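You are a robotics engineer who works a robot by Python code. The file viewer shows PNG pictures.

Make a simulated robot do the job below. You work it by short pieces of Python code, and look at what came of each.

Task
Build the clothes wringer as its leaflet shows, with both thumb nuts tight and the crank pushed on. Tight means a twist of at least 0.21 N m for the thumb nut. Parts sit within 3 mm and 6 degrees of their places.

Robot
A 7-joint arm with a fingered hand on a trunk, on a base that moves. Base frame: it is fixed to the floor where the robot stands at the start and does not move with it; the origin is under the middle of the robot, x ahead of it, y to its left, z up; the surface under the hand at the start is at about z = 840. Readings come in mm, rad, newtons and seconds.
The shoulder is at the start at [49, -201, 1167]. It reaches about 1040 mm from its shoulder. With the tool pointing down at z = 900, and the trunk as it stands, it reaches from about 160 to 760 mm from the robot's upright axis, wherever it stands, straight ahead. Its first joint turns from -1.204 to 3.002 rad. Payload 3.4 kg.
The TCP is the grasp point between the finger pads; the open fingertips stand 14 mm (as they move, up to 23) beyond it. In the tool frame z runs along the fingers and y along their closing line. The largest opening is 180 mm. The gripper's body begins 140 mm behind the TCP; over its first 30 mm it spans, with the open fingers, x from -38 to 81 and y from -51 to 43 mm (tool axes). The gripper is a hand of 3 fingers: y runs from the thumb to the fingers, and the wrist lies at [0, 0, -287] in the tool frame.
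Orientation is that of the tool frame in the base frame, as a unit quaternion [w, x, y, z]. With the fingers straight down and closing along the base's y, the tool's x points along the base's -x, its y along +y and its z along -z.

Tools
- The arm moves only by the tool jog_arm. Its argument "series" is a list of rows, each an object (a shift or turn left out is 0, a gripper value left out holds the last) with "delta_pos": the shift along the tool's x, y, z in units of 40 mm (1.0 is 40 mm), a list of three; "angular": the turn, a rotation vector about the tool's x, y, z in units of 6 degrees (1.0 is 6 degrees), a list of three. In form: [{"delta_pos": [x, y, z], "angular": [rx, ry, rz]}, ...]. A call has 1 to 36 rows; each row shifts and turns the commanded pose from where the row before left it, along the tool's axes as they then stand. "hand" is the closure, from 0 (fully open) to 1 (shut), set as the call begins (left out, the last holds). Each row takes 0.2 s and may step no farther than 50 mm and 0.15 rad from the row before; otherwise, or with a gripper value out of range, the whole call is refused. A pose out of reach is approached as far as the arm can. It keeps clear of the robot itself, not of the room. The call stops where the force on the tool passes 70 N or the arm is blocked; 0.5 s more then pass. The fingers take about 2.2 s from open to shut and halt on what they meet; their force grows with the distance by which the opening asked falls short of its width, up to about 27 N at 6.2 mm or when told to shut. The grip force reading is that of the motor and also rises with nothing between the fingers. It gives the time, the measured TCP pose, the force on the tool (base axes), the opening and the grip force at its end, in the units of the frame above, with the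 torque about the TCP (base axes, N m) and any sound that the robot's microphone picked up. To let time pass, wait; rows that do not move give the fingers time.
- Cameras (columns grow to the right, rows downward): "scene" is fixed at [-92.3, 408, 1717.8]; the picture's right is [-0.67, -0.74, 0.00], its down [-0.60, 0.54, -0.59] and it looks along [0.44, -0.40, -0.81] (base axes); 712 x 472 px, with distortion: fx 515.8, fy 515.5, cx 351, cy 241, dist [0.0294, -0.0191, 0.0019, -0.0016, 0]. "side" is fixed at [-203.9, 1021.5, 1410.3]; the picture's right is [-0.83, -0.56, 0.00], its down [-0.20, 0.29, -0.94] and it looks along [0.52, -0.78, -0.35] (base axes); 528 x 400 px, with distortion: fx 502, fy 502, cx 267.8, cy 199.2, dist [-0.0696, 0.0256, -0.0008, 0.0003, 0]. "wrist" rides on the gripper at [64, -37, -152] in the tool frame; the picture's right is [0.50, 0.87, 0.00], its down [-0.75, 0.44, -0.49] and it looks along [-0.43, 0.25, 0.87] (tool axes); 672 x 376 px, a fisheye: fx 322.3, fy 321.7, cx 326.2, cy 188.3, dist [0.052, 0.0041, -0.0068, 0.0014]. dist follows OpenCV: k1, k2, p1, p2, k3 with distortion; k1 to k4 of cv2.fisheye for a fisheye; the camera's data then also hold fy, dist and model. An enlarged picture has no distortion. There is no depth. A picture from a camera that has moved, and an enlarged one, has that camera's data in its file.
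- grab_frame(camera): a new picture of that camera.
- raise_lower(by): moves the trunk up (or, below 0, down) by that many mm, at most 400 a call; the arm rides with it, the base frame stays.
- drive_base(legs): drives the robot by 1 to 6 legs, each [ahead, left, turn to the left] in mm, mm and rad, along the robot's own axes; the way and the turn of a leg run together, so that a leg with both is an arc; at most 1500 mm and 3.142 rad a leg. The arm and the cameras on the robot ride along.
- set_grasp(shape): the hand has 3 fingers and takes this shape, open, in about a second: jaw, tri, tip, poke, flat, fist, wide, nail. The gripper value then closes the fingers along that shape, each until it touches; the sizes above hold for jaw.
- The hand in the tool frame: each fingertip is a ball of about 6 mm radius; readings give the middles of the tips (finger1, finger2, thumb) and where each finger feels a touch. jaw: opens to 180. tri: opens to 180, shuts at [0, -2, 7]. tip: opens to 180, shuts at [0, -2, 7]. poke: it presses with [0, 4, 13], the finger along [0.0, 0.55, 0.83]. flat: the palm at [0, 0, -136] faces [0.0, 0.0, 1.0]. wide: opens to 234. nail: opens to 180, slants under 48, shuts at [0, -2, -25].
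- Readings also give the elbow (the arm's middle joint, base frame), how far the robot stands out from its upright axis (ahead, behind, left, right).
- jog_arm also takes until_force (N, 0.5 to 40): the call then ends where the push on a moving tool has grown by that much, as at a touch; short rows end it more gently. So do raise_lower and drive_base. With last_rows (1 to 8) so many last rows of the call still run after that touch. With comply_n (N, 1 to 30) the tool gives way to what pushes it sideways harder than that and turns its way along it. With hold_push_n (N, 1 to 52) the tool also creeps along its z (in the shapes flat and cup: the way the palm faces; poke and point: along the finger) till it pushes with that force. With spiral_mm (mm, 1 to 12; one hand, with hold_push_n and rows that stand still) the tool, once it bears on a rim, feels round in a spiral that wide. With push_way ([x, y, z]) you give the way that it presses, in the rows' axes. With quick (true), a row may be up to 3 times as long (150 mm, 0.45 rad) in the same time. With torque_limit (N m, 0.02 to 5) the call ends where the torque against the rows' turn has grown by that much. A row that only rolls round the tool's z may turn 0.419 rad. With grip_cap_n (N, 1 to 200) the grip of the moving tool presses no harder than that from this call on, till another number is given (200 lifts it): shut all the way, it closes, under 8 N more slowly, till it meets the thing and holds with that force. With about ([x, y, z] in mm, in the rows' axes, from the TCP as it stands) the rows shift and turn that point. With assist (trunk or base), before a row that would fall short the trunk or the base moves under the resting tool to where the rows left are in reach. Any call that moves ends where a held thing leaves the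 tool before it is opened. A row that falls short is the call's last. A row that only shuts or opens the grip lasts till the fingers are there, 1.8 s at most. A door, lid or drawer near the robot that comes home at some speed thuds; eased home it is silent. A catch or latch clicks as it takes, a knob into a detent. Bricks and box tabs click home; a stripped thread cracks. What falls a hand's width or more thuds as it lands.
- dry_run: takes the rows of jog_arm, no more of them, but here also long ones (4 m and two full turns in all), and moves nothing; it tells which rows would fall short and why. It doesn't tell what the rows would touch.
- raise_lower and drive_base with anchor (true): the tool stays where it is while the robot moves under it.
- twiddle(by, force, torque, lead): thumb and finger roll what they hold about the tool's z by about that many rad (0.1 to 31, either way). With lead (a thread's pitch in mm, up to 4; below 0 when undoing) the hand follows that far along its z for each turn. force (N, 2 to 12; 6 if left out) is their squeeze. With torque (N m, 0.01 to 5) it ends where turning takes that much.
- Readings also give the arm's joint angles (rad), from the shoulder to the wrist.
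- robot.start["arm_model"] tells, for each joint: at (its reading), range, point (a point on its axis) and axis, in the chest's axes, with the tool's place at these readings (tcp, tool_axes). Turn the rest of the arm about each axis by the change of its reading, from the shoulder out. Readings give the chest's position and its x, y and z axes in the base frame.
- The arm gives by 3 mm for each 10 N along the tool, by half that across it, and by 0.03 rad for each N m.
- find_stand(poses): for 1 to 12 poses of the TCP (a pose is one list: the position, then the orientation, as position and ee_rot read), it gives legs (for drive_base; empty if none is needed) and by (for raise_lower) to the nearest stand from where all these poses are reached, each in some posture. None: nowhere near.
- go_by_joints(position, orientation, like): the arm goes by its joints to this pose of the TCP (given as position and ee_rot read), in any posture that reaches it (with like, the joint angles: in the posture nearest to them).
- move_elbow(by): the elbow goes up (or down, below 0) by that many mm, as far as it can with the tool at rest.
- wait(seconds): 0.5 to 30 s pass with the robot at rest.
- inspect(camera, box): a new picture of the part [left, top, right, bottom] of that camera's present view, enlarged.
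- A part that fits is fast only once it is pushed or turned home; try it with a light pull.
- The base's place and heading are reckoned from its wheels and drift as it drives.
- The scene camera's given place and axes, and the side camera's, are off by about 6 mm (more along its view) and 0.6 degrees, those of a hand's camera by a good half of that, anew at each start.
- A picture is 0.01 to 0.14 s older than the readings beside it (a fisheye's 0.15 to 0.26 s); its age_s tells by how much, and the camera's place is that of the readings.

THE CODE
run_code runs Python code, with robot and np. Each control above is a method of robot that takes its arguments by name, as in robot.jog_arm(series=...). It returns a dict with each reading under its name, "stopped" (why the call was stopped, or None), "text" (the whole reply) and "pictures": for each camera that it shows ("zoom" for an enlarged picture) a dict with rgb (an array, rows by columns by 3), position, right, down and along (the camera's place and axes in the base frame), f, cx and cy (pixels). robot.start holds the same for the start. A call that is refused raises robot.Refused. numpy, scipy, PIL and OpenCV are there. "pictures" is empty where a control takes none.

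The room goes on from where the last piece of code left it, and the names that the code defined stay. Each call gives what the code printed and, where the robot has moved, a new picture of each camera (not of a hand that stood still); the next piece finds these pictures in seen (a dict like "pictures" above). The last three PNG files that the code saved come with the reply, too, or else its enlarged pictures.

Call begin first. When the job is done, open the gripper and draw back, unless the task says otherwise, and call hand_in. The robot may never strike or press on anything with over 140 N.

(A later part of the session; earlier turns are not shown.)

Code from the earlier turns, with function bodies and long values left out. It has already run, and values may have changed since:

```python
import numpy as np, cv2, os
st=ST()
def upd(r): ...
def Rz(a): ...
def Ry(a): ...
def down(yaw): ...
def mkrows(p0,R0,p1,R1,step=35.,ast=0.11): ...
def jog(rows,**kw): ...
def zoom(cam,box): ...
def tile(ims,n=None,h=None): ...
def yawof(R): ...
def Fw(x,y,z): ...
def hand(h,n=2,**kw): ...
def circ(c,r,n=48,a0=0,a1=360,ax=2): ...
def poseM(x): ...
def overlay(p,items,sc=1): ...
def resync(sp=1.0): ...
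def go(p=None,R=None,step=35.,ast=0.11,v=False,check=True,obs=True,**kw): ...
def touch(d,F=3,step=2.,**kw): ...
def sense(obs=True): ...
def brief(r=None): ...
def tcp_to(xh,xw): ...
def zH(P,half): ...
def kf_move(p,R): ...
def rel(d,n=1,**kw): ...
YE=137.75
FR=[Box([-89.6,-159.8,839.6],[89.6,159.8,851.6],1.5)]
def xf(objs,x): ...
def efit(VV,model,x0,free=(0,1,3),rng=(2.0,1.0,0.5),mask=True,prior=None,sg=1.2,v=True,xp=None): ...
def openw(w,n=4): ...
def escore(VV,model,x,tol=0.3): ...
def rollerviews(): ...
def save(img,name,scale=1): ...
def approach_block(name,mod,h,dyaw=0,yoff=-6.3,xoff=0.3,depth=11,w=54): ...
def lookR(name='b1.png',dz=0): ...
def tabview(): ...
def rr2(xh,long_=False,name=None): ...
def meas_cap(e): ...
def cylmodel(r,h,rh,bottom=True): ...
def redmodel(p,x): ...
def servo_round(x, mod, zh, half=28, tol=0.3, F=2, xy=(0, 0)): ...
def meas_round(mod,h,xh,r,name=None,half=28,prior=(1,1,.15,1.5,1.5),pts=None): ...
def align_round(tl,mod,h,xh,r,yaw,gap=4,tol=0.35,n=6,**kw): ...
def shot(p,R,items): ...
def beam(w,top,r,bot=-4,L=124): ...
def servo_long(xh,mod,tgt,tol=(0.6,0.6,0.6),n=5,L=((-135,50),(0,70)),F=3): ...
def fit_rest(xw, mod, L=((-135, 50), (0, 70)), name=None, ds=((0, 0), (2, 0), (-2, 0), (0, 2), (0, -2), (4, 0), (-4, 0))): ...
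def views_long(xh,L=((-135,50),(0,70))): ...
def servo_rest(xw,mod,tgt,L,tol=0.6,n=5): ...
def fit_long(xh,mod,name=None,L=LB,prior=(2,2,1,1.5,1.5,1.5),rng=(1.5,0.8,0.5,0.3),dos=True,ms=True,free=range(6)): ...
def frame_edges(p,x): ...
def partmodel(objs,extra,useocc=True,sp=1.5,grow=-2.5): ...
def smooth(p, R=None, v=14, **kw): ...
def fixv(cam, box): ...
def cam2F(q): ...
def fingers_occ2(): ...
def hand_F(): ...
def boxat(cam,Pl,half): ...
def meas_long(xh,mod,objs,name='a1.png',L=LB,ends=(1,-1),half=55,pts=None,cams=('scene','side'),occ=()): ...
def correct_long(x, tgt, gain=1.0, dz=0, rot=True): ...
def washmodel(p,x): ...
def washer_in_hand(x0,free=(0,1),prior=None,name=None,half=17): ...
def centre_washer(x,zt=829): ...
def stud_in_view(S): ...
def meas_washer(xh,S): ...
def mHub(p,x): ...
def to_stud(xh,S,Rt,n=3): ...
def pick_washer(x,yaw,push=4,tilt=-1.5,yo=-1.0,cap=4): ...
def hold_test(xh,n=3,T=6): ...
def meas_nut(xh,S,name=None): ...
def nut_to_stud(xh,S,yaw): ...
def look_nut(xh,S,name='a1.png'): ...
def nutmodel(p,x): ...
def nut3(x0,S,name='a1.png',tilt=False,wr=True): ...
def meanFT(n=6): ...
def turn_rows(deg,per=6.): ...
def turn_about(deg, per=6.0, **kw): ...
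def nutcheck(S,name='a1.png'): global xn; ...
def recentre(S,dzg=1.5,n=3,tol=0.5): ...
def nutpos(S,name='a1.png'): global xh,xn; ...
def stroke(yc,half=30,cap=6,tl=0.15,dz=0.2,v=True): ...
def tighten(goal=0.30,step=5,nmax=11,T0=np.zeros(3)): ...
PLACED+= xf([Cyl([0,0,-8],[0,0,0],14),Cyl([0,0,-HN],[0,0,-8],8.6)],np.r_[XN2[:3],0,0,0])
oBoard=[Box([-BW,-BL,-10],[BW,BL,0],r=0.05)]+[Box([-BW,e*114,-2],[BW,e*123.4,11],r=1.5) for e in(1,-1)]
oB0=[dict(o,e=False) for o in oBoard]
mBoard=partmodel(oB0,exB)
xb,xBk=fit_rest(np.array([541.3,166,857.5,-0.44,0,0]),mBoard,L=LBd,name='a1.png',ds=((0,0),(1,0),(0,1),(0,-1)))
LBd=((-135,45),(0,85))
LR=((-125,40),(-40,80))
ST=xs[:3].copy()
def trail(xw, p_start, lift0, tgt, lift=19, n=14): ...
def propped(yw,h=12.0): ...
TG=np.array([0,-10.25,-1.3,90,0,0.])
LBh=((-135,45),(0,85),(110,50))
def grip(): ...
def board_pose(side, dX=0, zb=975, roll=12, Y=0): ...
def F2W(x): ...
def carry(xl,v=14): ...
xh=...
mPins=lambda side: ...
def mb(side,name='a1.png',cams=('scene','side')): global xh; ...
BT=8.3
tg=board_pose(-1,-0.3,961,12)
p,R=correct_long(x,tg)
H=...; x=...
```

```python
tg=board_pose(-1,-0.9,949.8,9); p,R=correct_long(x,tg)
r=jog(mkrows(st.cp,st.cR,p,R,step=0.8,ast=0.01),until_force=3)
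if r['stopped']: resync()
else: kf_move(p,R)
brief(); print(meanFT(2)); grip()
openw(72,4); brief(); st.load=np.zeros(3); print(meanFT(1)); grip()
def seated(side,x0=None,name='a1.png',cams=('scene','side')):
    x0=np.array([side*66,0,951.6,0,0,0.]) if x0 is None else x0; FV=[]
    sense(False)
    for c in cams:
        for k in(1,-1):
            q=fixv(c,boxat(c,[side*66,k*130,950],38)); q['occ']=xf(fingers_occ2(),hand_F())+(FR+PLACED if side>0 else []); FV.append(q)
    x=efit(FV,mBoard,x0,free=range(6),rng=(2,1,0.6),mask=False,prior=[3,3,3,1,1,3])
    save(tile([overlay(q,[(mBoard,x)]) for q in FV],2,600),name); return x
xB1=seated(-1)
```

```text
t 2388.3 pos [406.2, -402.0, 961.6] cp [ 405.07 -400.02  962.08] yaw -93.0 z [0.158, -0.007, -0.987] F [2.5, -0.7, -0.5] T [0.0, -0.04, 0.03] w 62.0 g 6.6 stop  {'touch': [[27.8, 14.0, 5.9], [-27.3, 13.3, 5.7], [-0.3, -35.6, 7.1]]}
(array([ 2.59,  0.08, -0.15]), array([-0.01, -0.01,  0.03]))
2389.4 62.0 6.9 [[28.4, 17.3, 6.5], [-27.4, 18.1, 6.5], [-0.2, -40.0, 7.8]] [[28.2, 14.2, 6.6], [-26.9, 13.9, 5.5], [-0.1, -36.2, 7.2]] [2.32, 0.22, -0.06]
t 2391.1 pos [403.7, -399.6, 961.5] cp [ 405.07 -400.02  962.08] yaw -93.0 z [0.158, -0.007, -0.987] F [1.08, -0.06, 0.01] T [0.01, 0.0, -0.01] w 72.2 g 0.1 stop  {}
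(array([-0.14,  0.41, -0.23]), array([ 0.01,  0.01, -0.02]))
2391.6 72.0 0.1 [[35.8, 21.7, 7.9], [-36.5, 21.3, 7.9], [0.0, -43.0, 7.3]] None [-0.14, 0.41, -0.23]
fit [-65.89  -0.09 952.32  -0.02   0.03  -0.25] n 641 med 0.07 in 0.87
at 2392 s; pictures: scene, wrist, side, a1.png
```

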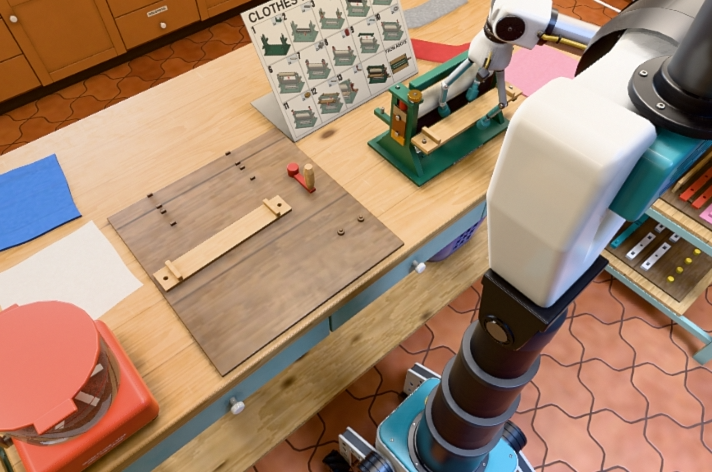

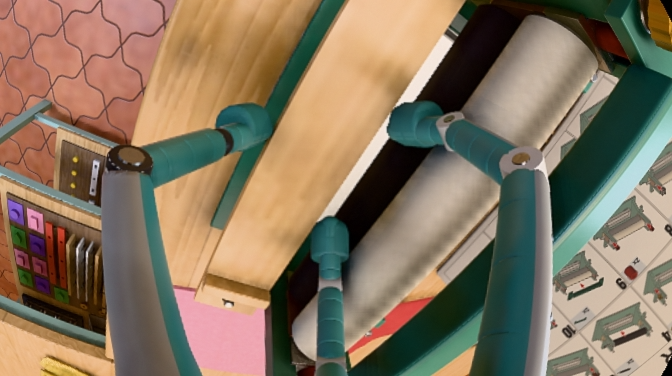

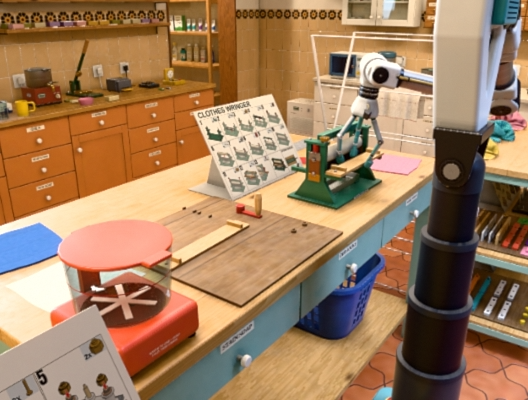

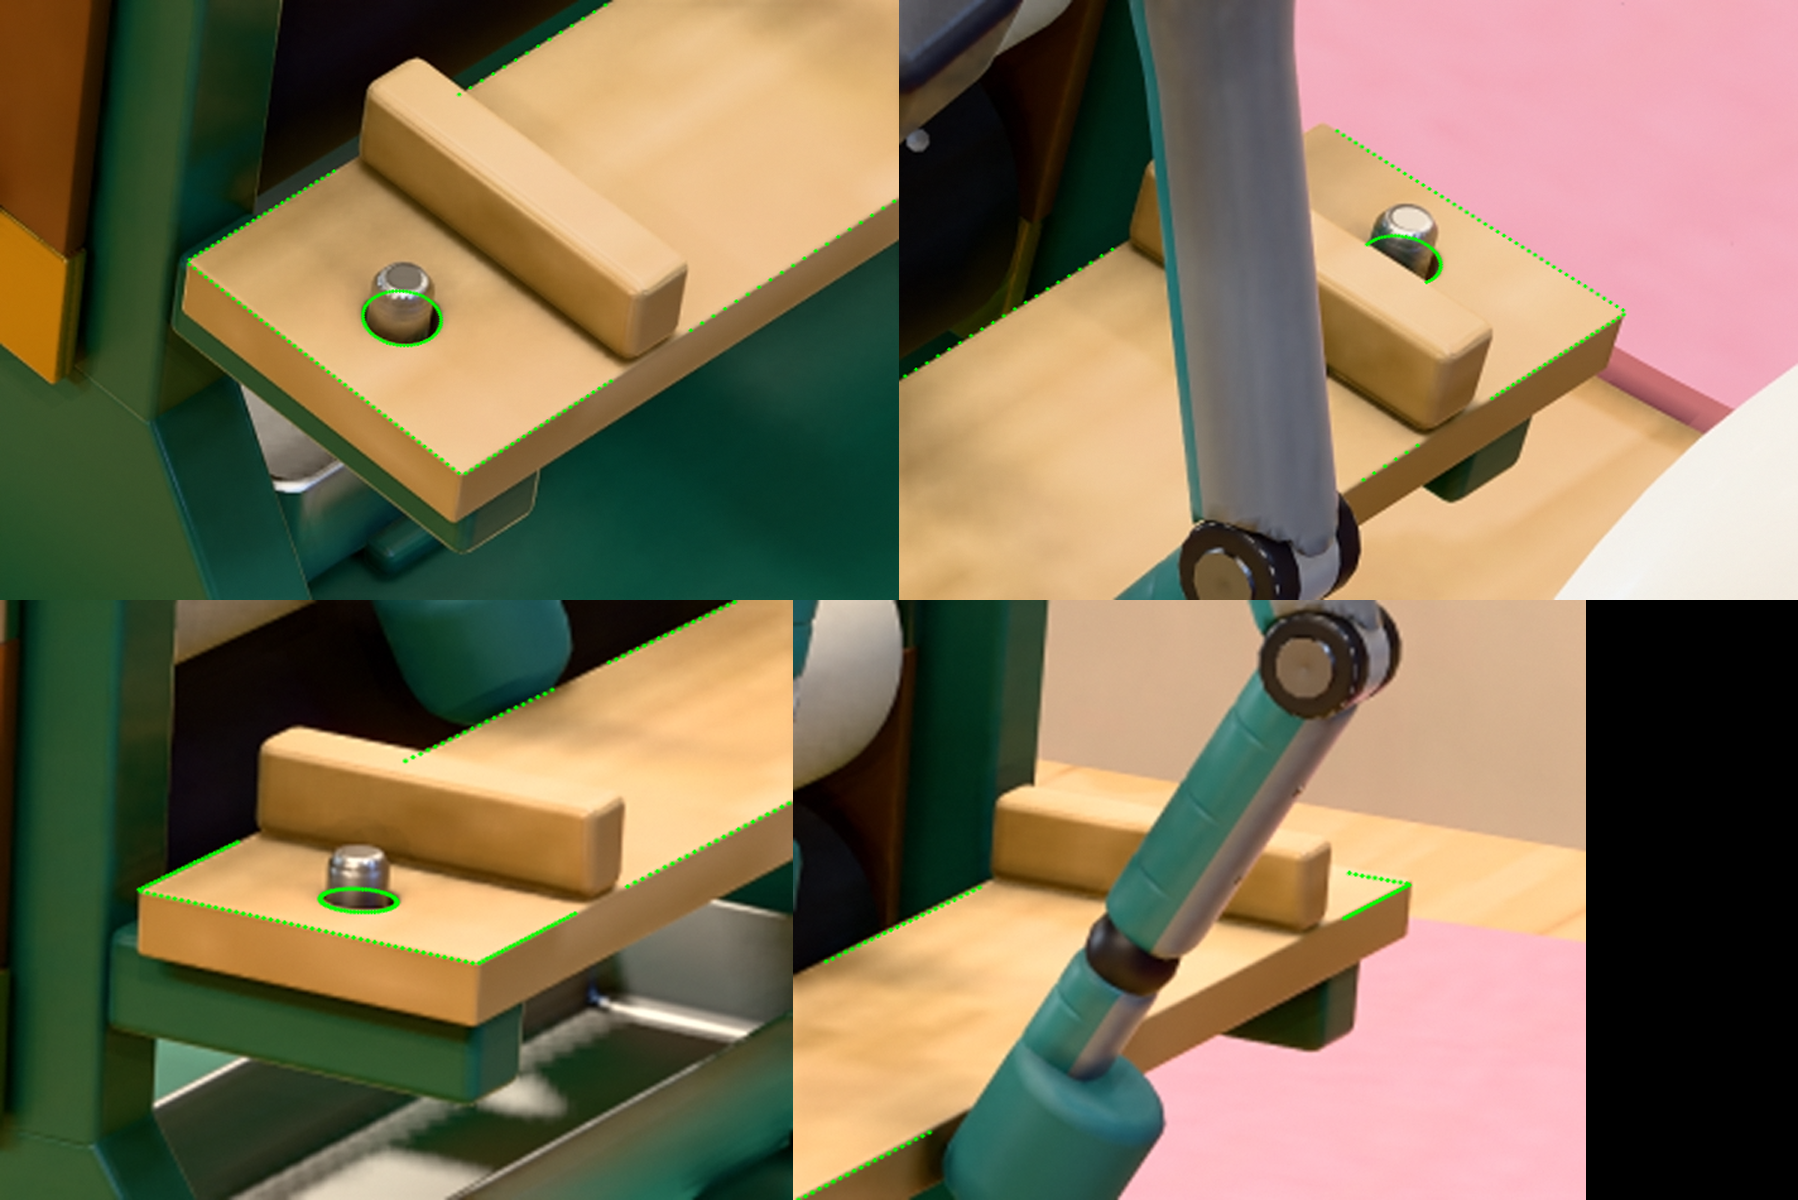

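```python
BT=9.0; PLACED+=xf(oBoard,xB1)
r=touch(-st.cR[:,2]*25+[-1,0,0],3,3); assert not r['stopped'],r['text']
r=touch([-22,0,40],3,6); assert not r['stopped'],r['text']
go([st.cp[0]+10,st.cp[1],1120],step=20); print(st.r['elbow'],st.r['joint angles'])
go([420,-380,1120],down(-60),step=20); print(st.r['elbow'],st.r['joint angles'])
upd(robot.move_elbow(by=200)); print(st.r['text'])
```

```text
[35.3, -573.6, 1310.7] [-0.164, 1.299, 0.244, 2.459, 1.326, -1.724, 0.845]
[114.4, -560.9, 1315.9] [0.574, 1.257, -0.449, 2.271, 1.457, -1.852, 0.316]
clock: 2403.5
position: [420.3, -379.2, 1121.2]
ee_rot: [0.0, 0.501, 0.865, 0.003]
contact_force: [0.7, 0.8, 0.5]
wrist_torque: [0.01, 0.0, -0.02]
width: 71.9
finger_force: 0.0
shape: tip
fingertips: [[35.8, 21.7, 7.9], [-36.5, 21.3, 7.9], [0.0, -43.0, 7.3]]
joint angles: [2.414, 1.325, -2.513, 2.271, 1.635, -1.363, 0.326]
elbow: [115.6, -571.7, 1480.7]
out of reach, approached as far as the arm can: row 1
trunk travel left (down, up): [-518.0, 24.0]
robot x, y, heading: [-1.5, -2.4, 0.001]
stands out: [494.0, 256.0, 239.0, 658.0]
chest position: [2.5, -7.7, 1413.8]
chest axes: [[1.0, 0.0, -0.0016], [0.0, 1.0, 0.0053], [0.0016, -0.0053, 1.0]]
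at 2404 s; pictures: scene, wrist, side
```

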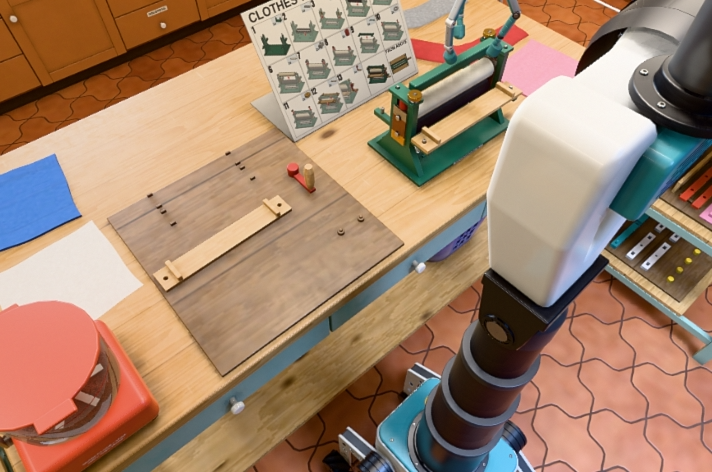

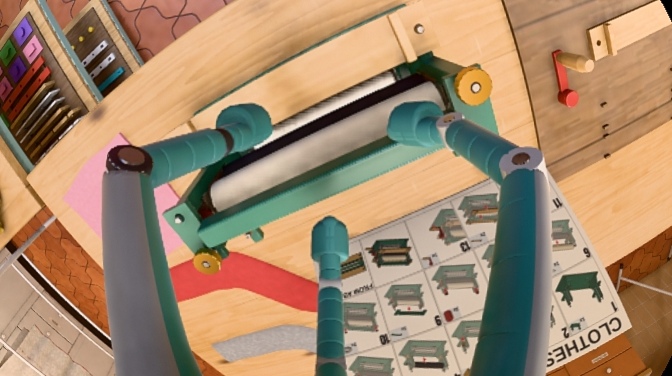

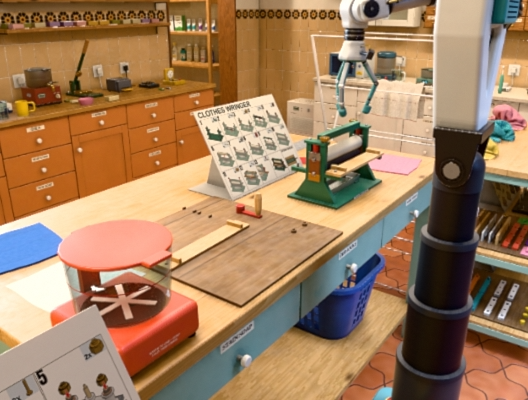

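```python
upd(robot.move_elbow(by=-90)); print(st.r['elbow'],st.r['joint angles'],st.r['position']); resync()
go([480,-150,1110],down(-30),step=25); print(st.r['elbow'],st.r['joint angles'])
go([535,50,1000],down(0),step=20); openw(36,3); go([540,50,935],step=15); print(st.r['elbow'],st.r['joint angles'])
xh,xBk=fit_rest(xBk,mBoard,L=LR,name='a1.png',ds=((0,0),(2,0),(0,2),(0,-2),(-2,0),(4,0)))
```

```text
[112.1, -579.1, 1400.3] [1.806, 1.414, -1.74, 2.269, 1.635, -1.593, 0.332] [421.6, -380.4, 1121.0]
[296.6, -465.2, 1436.7] [1.738, 0.84, -1.738, 2.189, 1.635, -1.473, 0.288]
[397.1, -264.7, 1337.8] [1.403, 0.251, -1.857, 1.632, 1.381, -1.262, -0.136]
rest [  5.78 117.3  -74.9   -0.48   0.08  -0.27] [543.81 166.76 857.49  -0.46   0.     0.  ] score 8.6 in 1.00
at 2415 s; pictures: scene, wrist, side, a1.png
```

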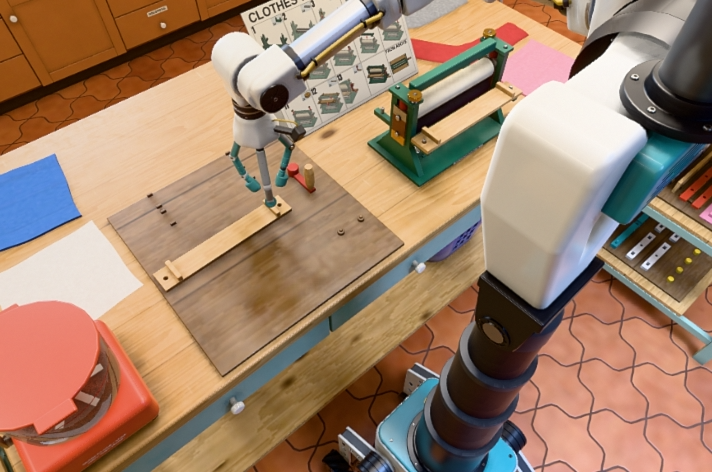

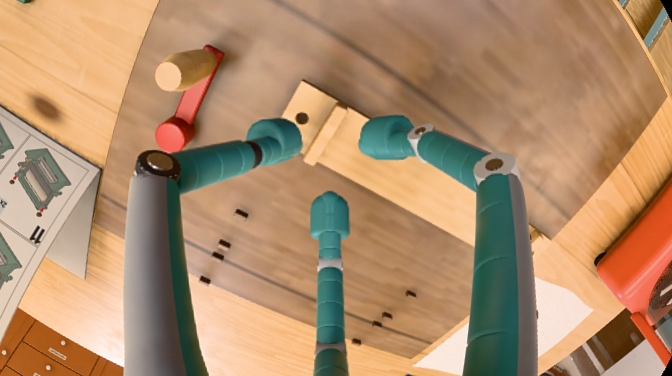

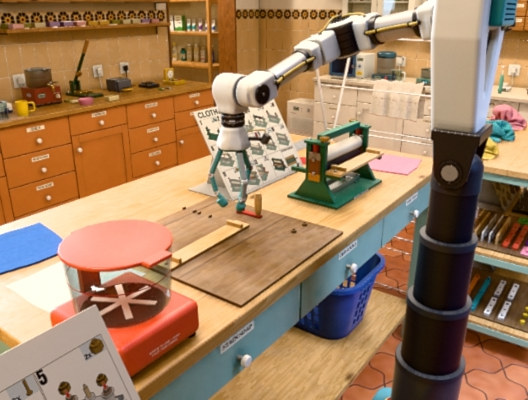

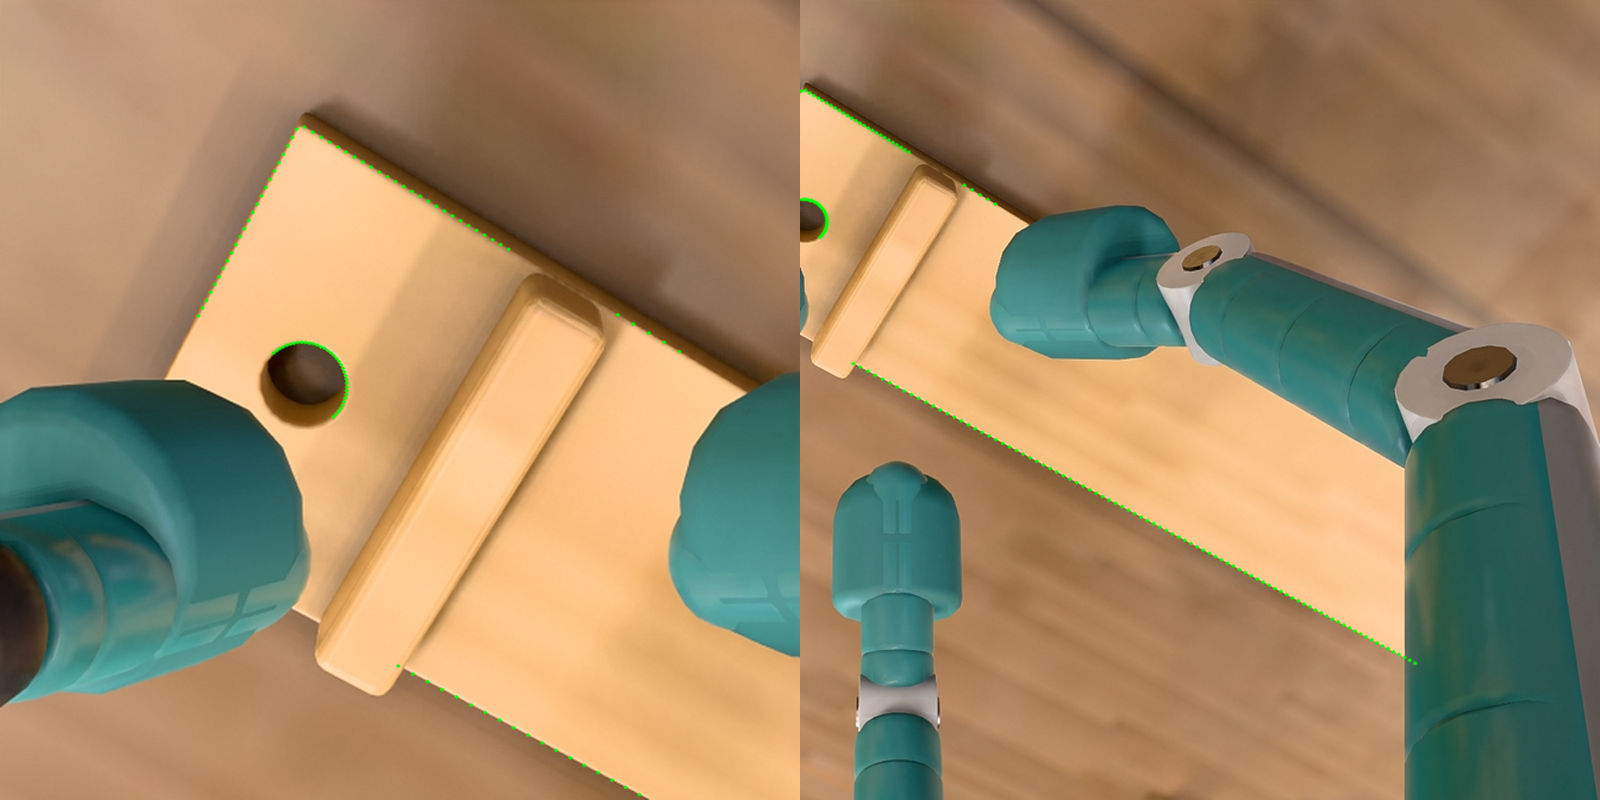

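```python
xh=servo_rest(xBk,mBoard,[0,115.1,-17.0,0],LR,tol=0.7); brief()
r=touch([0,0,-3],2.5,0.8); brief()
if r['stopped']: rel([0,0,-0.5])
xh,xBk=fit_rest(xBk,mBoard,L=LR,ds=((0,0),(1.5,0),(0,1.5),(0,-1.5))); print(meanFT(1))
hand(1,6,grip_cap_n=7); grip()
smooth(st.cp+[0,0,7],v=2); F,T=meanFT(1); print(F,T); grip()
sense(False); save(tile([zH([0,0,-10],40)['rgb'],zoom('side',[212,195,267,245])['rgb']],2,600),'a1.png')
```

```text
rest [ -0.34 114.97 -18.5   -0.05  -0.01   0.13] [543.7  166.41 857.49  -0.53   0.     0.  ] score 5.5 in 1.00
rest [ -0.27 115.13 -18.13  -0.15  -0.02   0.12] [543.93 166.19 857.49  -0.56   0.     0.  ] score 5.4 in 1.00
rest [ -0.43 114.65 -15.98  -0.01  -0.04   0.14] [544.3  167.2  857.49  -0.46   0.     0.  ] score 5.4 in 1.00
rest [  0.23 115.6  -17.25  -0.06  -0.01   0.18] [544.27 167.27 857.49  -0.59   0.     0.  ] score 5.4 in 1.00
t 2422.7 pos [542.6, 52.6, 874.3] cp [542.85  51.   875.02] yaw -0.6 z [0.002, -0.0, -1.0] F [0.03, 0.18, -0.13] T [0.01, 0.01, -0.01] w 36.2 g 0.2 stop  {}
t 2423.6 pos [543.4, 51.9, 873.0] cp [542.85  51.   872.02] yaw -0.5 z [0.002, -0.0, -1.0] F [0.7, -0.1, 1.1] T [0.02, 0.01, 0.03] w 36.2 g 0.0 stop  {'touch': [[22.3, 11.6, 14.6], None, None]}
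rest [  0.29 115.17 -15.48  -0.11  -0.12   0.18] [544.06 167.09 857.49  -0.57   0.     0.  ] score 5.4 in 1.00
(array([-0.43,  0.04,  0.68]), array([ 0.03, -0.01, -0.02]))
2426.8 11.9 6.8 [[2.6, 4.2, 6.6], [-7.7, 4.8, 6.0], [-0.5, -14.2, 6.6]] [[1.6, 1.0, 6.3], [-4.1, 2.8, 7.1], [-0.3, -10.2, 7.7]] [-0.33, 0.38, 1.34]
[-0.26  0.38 -0.6 ] [-0.03  0.02 -0.03]
2428.8 11.5 7.3 [[2.6, 4.2, 6.6], [-5.8, 3.3, 5.8], [-0.5, -14.2, 6.6]] [[2.4, 0.2, 6.1], [-3.5, 1.1, 5.3], [-0.1, -10.9, 7.1]] [-0.26, 0.38, -0.6]
at 2429 s; pictures: scene, wrist, side, a1.png
```

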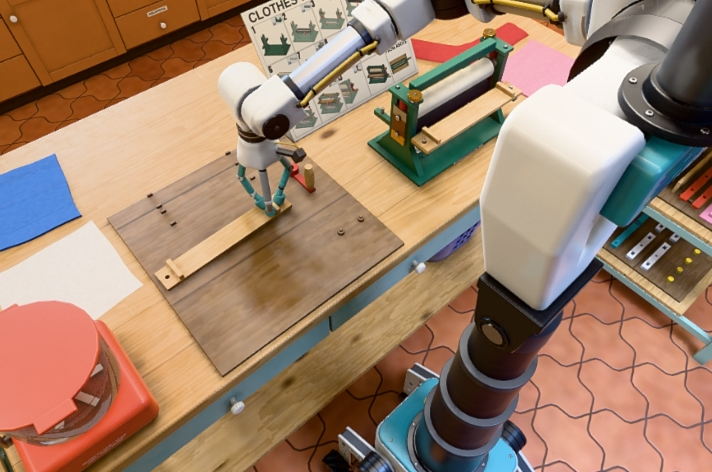

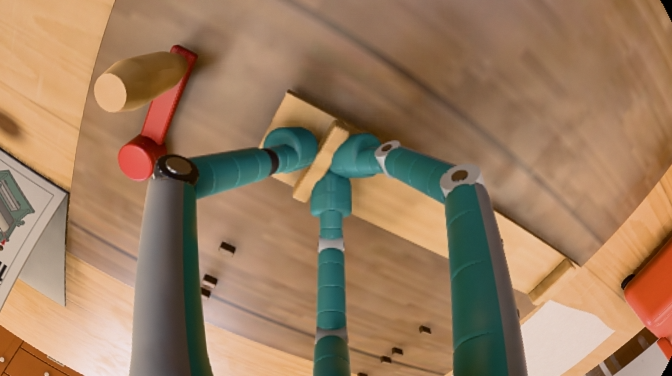

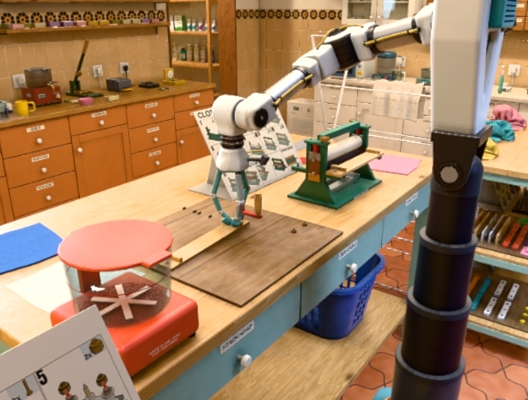

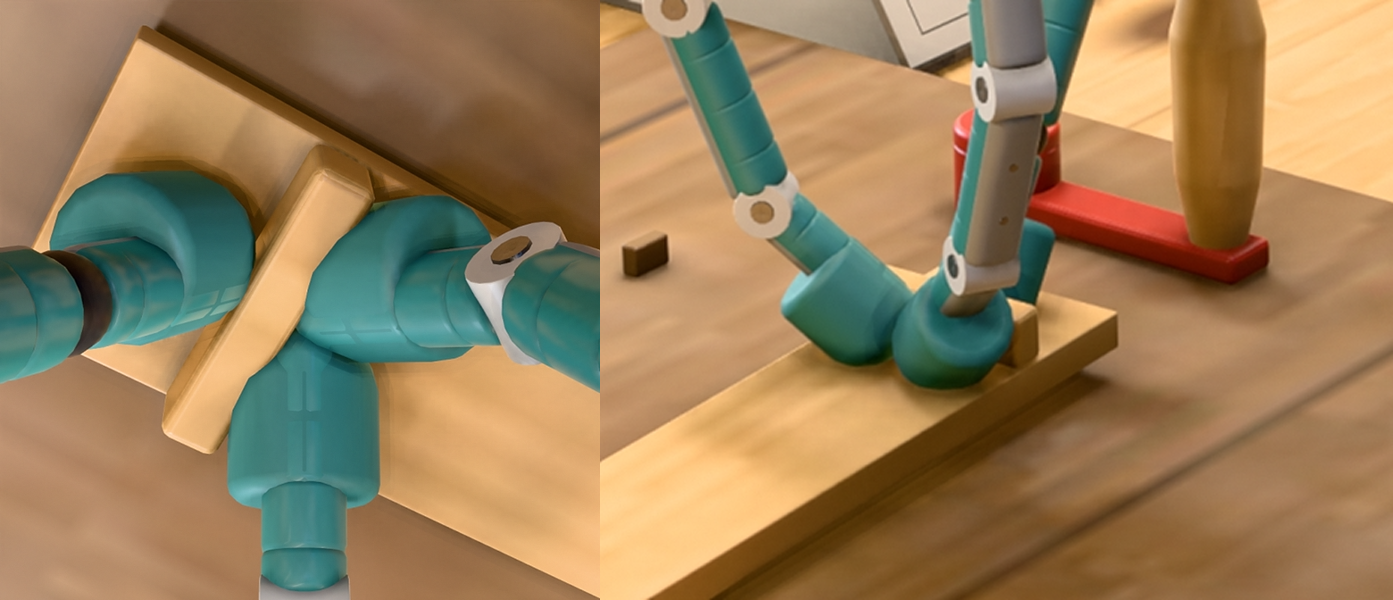

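```python
yw=trail(xBk,None,6.0,ST,n=24); brief(); print(yw)
r=touch([0,0,-9],1.5,1); brief(); print(meanFT(1))
sense(False); save(tile([zH([0,0,-10],45)['rgb'],zoom('side',[265,205,330,255])['rgb'],zoom('scene',[305,195,375,255])['rgb']],3,600),'a1.png')
```

```text
t 2435.8 pos [403.8, -20.6, 890.9] cp [402.85 -19.74 891.59] yaw -25.1 z [-0.031, -0.059, -0.998] F [-0.4, -0.5, -0.5] T [0.04, 0.0, 0.0] w 11.9 g 7.2 stop  {'touch': [[1.3, 1.2, 6.0], None, [-0.3, -9.6, 7.1]]}
-25.560201835247742
t 2438.2 pos [404.3, -21.1, 883.6] cp [402.85 -19.74 883.6 ] yaw -25.1 z [-0.031, -0.059, -0.998] F [0.8, -0.5, 0.2] T [0.0, 0.01, -0.03] w 11.8 g 7.3 stop stopped in row 9: the force on the tool changed by as much a {'touch': [[1.5, 0.2, 5.8], None, [0.0, -9.9, 7.3]]}
(array([0.03, 0.13, 0.49]), array([0.  , 0.  , 0.03]))
at 2439 s; pictures: scene, wrist, side, a1.png
```

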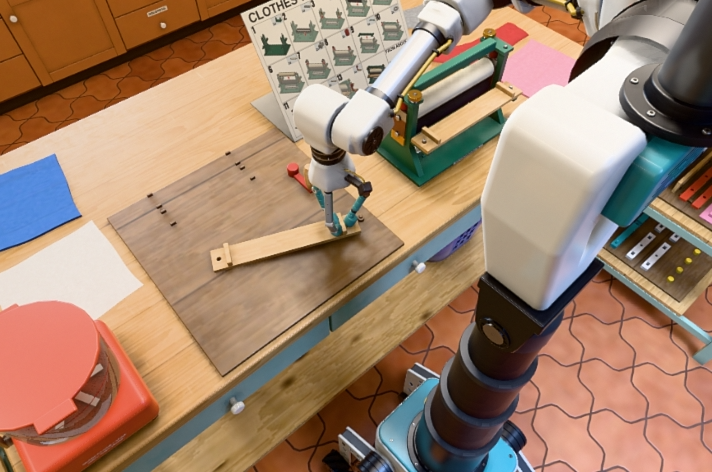

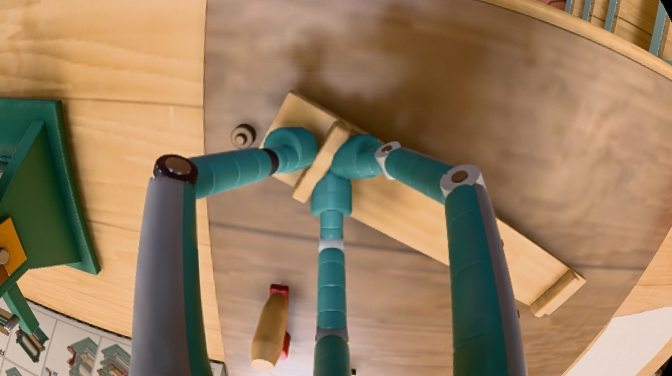

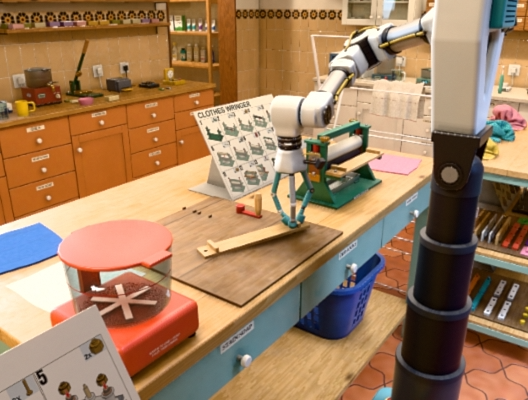

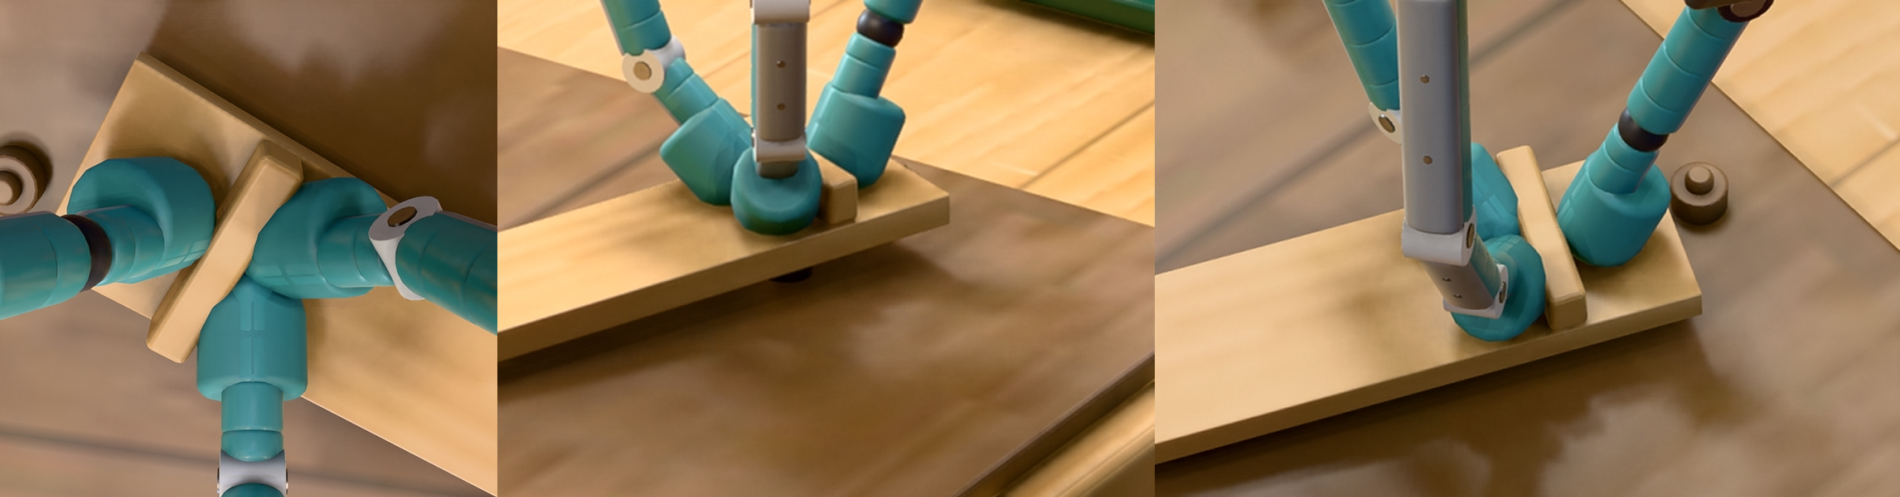

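```python
openw(32,4); resync(); go(st.cp+[0,0,45],step=12)
best=None
for dy in (0,-2,-4):
    x0=propped(yw+dy); x0[:2]-=(Rz(yw)@[0,3.5,0])[:2]
    xh_,xw_=fit_rest(x0,mBoard,L=LR,ds=((0,0),(2,0),(-2,0),(0,2)))
    sc=escore(views_long(xh_,LR),mBoard,xh_)
    if best is None or sc>best[0]: best=(sc,xw_)
xw=best[1]; xBk=np.array([xw[0],xw[1],864.4,xw[3]+180,2.55,0]); print(xBk)
p,R=tcp_to(TG,xBk); openw(86,2); print(p,yawof(R))
go([p[0]-10,p[1]-30,940],down(20),step=20); go([p[0],p[1],940],R,step=20); go(p+[0,0,35],R,step=15); print(st.r['elbow'],st.r['joint angles'])
xh,xw=fit_rest(xBk,mBoard,L=LBd,ds=((0,0),(2,0),(0,2),(0,-2),(-2,0),(4,0),(-4,0),(0,4),(0,-4)),name='a1.png')
```

```text
rest [  3.37 114.86 -56.86  -0.53   1.27  -0.16] [453.01  80.11 864.26 -25.63  -2.54  -0.  ] score 8.5 in 1.00
rest [  3.49 114.8  -56.85  -0.55   1.27  -0.03] [453.09  80.   864.27 -25.65  -2.54   0.13] score 8.8 in 1.00
rest [  3.54 114.78 -56.81  -0.56   1.27   0.1 ] [453.06  80.08 864.26 -25.66  -2.54   0.26] score 8.8 in 1.00
[453.09  80.   864.4  154.35   2.55   0.  ]
[443.87  84.49 865.7 ] 64.35118004674386
[400.1, -234.9, 1340.1] [1.429, 0.161, -2.004, 1.798, 1.34, -1.211, -0.979]
rest [  1.43 -11.3  -37.1   90.29  -0.18   0.  ] [454.06  79.73 864.39 154.52   2.55  -0.01] score 5.9 in 1.00
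at 2451 s; pictures: scene, wrist, side, a1.png
```

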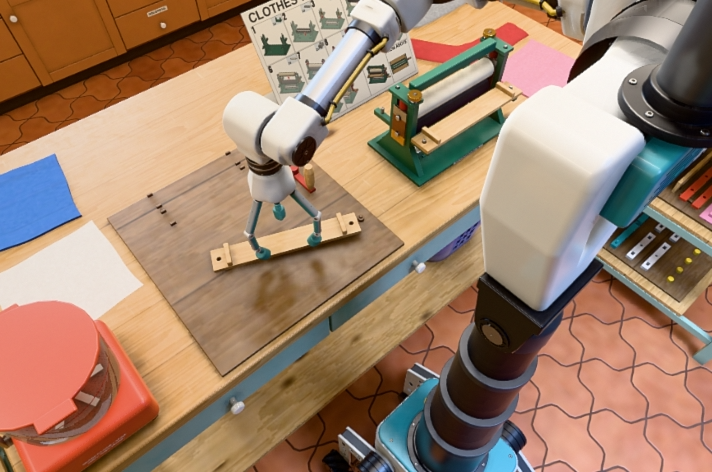

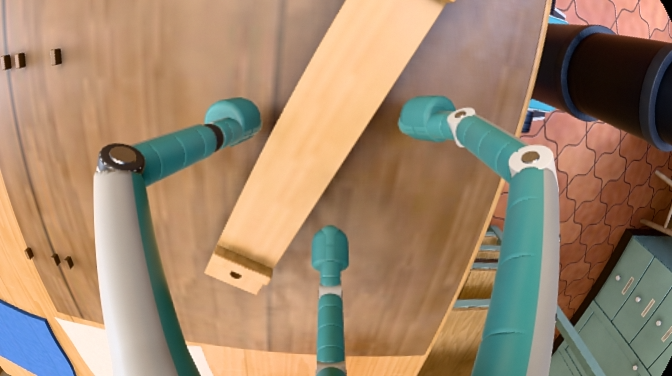

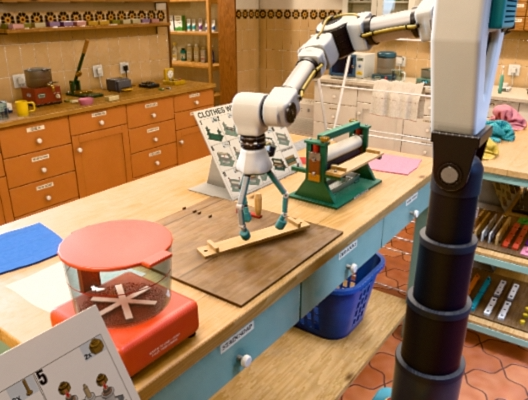

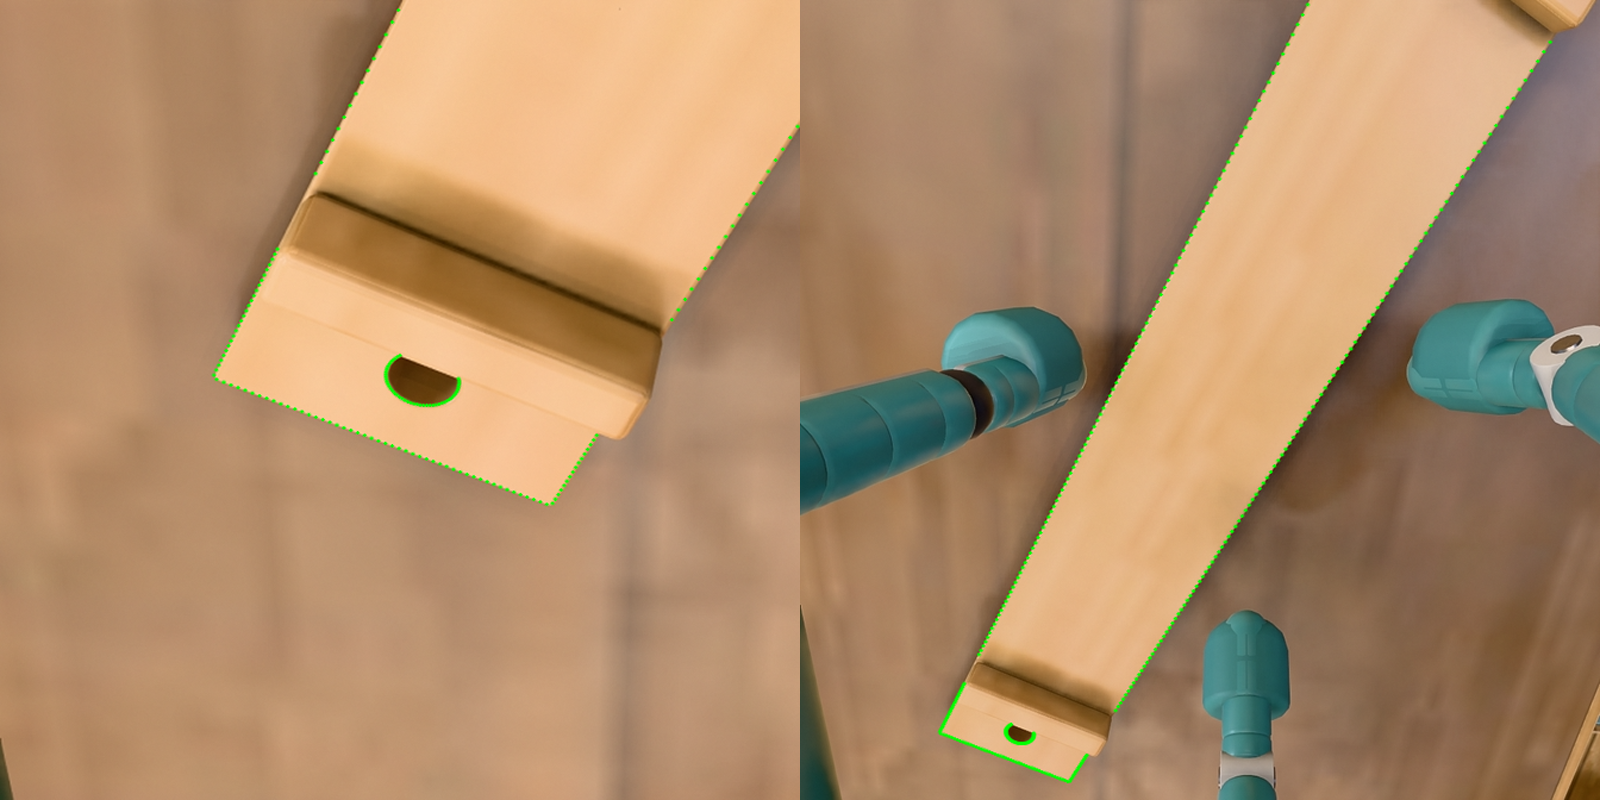

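```python
xBk=xw
xh=servo_rest(xBk,mBoard,[0,-10.25,-1.4,90],LBd,tol=0.7); brief()
xh,xBk=fit_rest(xBk,mBoard,L=LBd,ds=((0,0),(1.5,0),(0,1.5),(0,-1.5)))
for w_ in (76,72,68):
    openw(w_,3); grip()
hand(1,4,grip_cap_n=7); grip(); meanFT(2); grip()
xh,xBk=fit_rest(xBk,mBoard,L=LBd,ds=((0,0),(1.5,0),(0,1.5),(0,-1.5),(0,-3))); xh0=xh.copy()
smooth(st.cp+[0,0,8],v=1.5); F,T=meanFT(2); print(F,T); grip()
x1=fit_long(xh,mBoard,L=LBh,ms=False,prior=(1,1,.3,1,1,1))
save(tile([overlay(q,[(mBoard,x1)]) for q in st.VL[:2]]+[zoom('side',[190,195,320,275])['rgb']],3,620),'a1.png')
```

```text
rest [  0.33 -10.71  -1.3   89.76   0.3    0.03] [453.07  78.5  864.45 154.37   2.55  -0.  ] score 5.7 in 1.00
t 2454.3 pos [442.8, 83.6, 865.7] cp [444.26  82.95 865.82] yaw 64.6 z [-0.018, -0.035, -0.999] F [0.06, 0.16, 0.46] T [0.0, -0.01, 0.0] w 86.0 g 0.0 stop  {}
rest [  0.68 -10.52  -1.29  89.77   0.28   0.02] [453.06  78.87 864.44 154.38   2.55  -0.  ] score 5.7 in 1.00
2456.0 76.6 0.2 [[39.3, 22.3, 7.7], [-39.3, 21.6, 6.7], [-0.2, -45.2, 7.3]] None [-0.14, -0.01, 0.08]
2457.0 71.5 0.1 [[37.1, 21.4, 7.0], [-36.0, 21.4, 7.3], [-0.2, -42.7, 8.4]] None [0.34, 0.06, 0.12]
2458.2 65.0 1.5 [[32.0, 19.8, 6.3], [-32.1, 19.3, 6.9], [-0.3, -41.7, 7.2]] [[32.0, 14.2, 6.7], [-32.2, 13.2, 6.2], [0.6, -35.7, 7.9]] [0.12, -0.18, -0.05]
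2459.2 61.9 6.8 [[27.7, 17.5, 7.6], [-27.8, 18.2, 5.8], [-0.7, -39.0, 6.8]] [[28.1, 14.3, 7.0], [-27.6, 14.6, 5.9], [-0.1, -36.9, 6.6]] [0.05, 0.05, -0.07]
2460.2 62.2 7.3 [[29.6, 18.1, 7.8], [-27.8, 18.2, 5.8], [-0.7, -39.0, 6.8]] [[28.6, 13.6, 7.0], [-28.1, 12.9, 6.8], [-0.3, -36.5, 7.0]] [-0.29, -0.53, -0.08]
rest [  0.8  -11.61  -1.08  89.69   0.27   0.02] [454.09  78.56 864.43 154.3    2.55   0.  ] score 5.4 in 1.00
[ 0.07  0.07 -0.99] [-0.03  0.03 -0.01]
2464.0 62.6 7.1 [[29.6, 18.1, 7.8], [-28.0, 16.7, 6.1], [-0.5, -40.3, 7.5]] [[29.7, 12.5, 6.3], [-28.7, 13.3, 6.5], [0.7, -36.6, 7.1]] [0.11, 0.32, -1.08]
fit [  0.66 -12.02  -0.99  89.48   0.18  -0.42] score 4.25 in 1.00
at 2464 s; pictures: scene, wrist, side, a1.png
```

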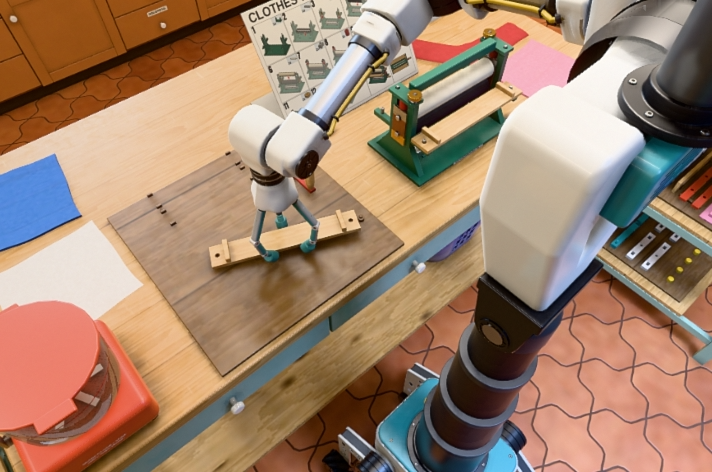

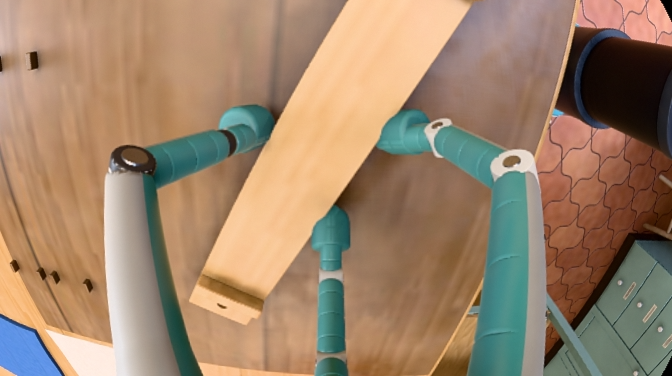

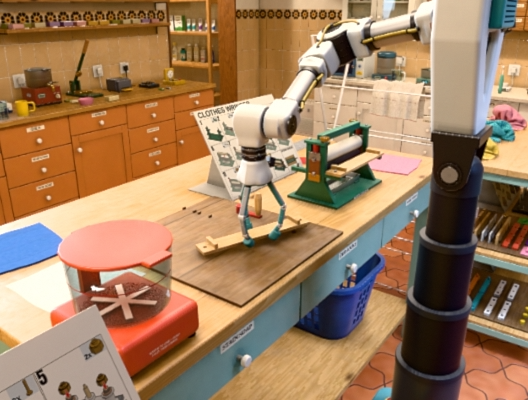

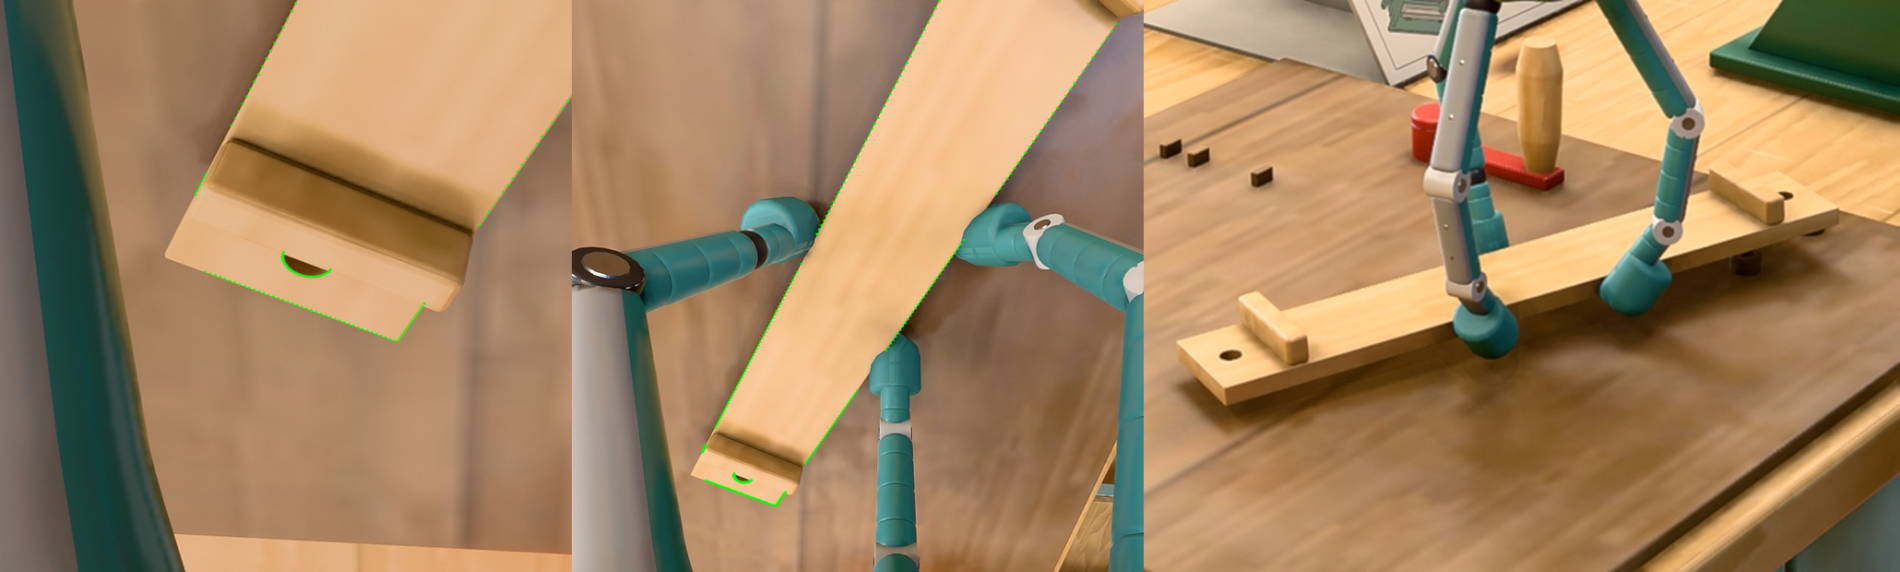

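```python
xh=x1.copy(); st.load=np.array([0,0,-1.1])
def board_pose(side,dX=0,zb=975,roll=12,Y=0,rx=0):
    yaw=0 if side<0 else 180; b=Rz(yaw)@Ry(-roll)@[0,0,-BT]
    return np.array([side*(66+dX)-b[0],Y,zb-b[2],yaw,rx,-roll])
smooth(st.cp+[0,0,95],v=9)
carry(board_pose(1,10,985,12,Y=450),v=12); grip()
p,R=tcp_to(xh,F2W(board_pose(1,22,985,12))); print(robot.dry_run(series=mkrows(st.cp,st.cR,p,R))['text'][:300])
carry(board_pose(1,22,985,12,Y=300),v=12); brief(); print(st.r['elbow'],st.r['joint angles'])
```

```text
2471.8 62.8 7.1 [[29.5, 16.7, 7.2], [-28.0, 16.7, 6.1], [-0.5, -40.3, 7.5]] [[29.4, 13.1, 7.0], [-27.9, 13.1, 7.3], [0.0, -36.3, 6.5]] None
every row is in reach
fingertips at the last pose, as now bent (base frame): [[522.0, -436.0, 995.0], [524.0, -379.0, 996.0], [580.0, -409.0, 984.0]]
t 2476.3 pos [557.2, -108.3, 998.3] cp [ 556.71 -108.2   998.07] yaw 87.3 z [-0.198, 0.012, -0.98] F [-0.3, 0.7, -1.1] T [0.0, 0.01, -0.05] w 62.8 g 7.2 stop  {'touch': [[28.9, 12.4, 7.1], [-27.6, 12.9, 6.9], [0.2, -37.4, 7.4]]}
[369.5, -362.9, 1391.6] [1.539, 0.517, -1.833, 1.607, 1.714, -1.382, -2.035]
at 2476 s; pictures: scene, wrist, side
```

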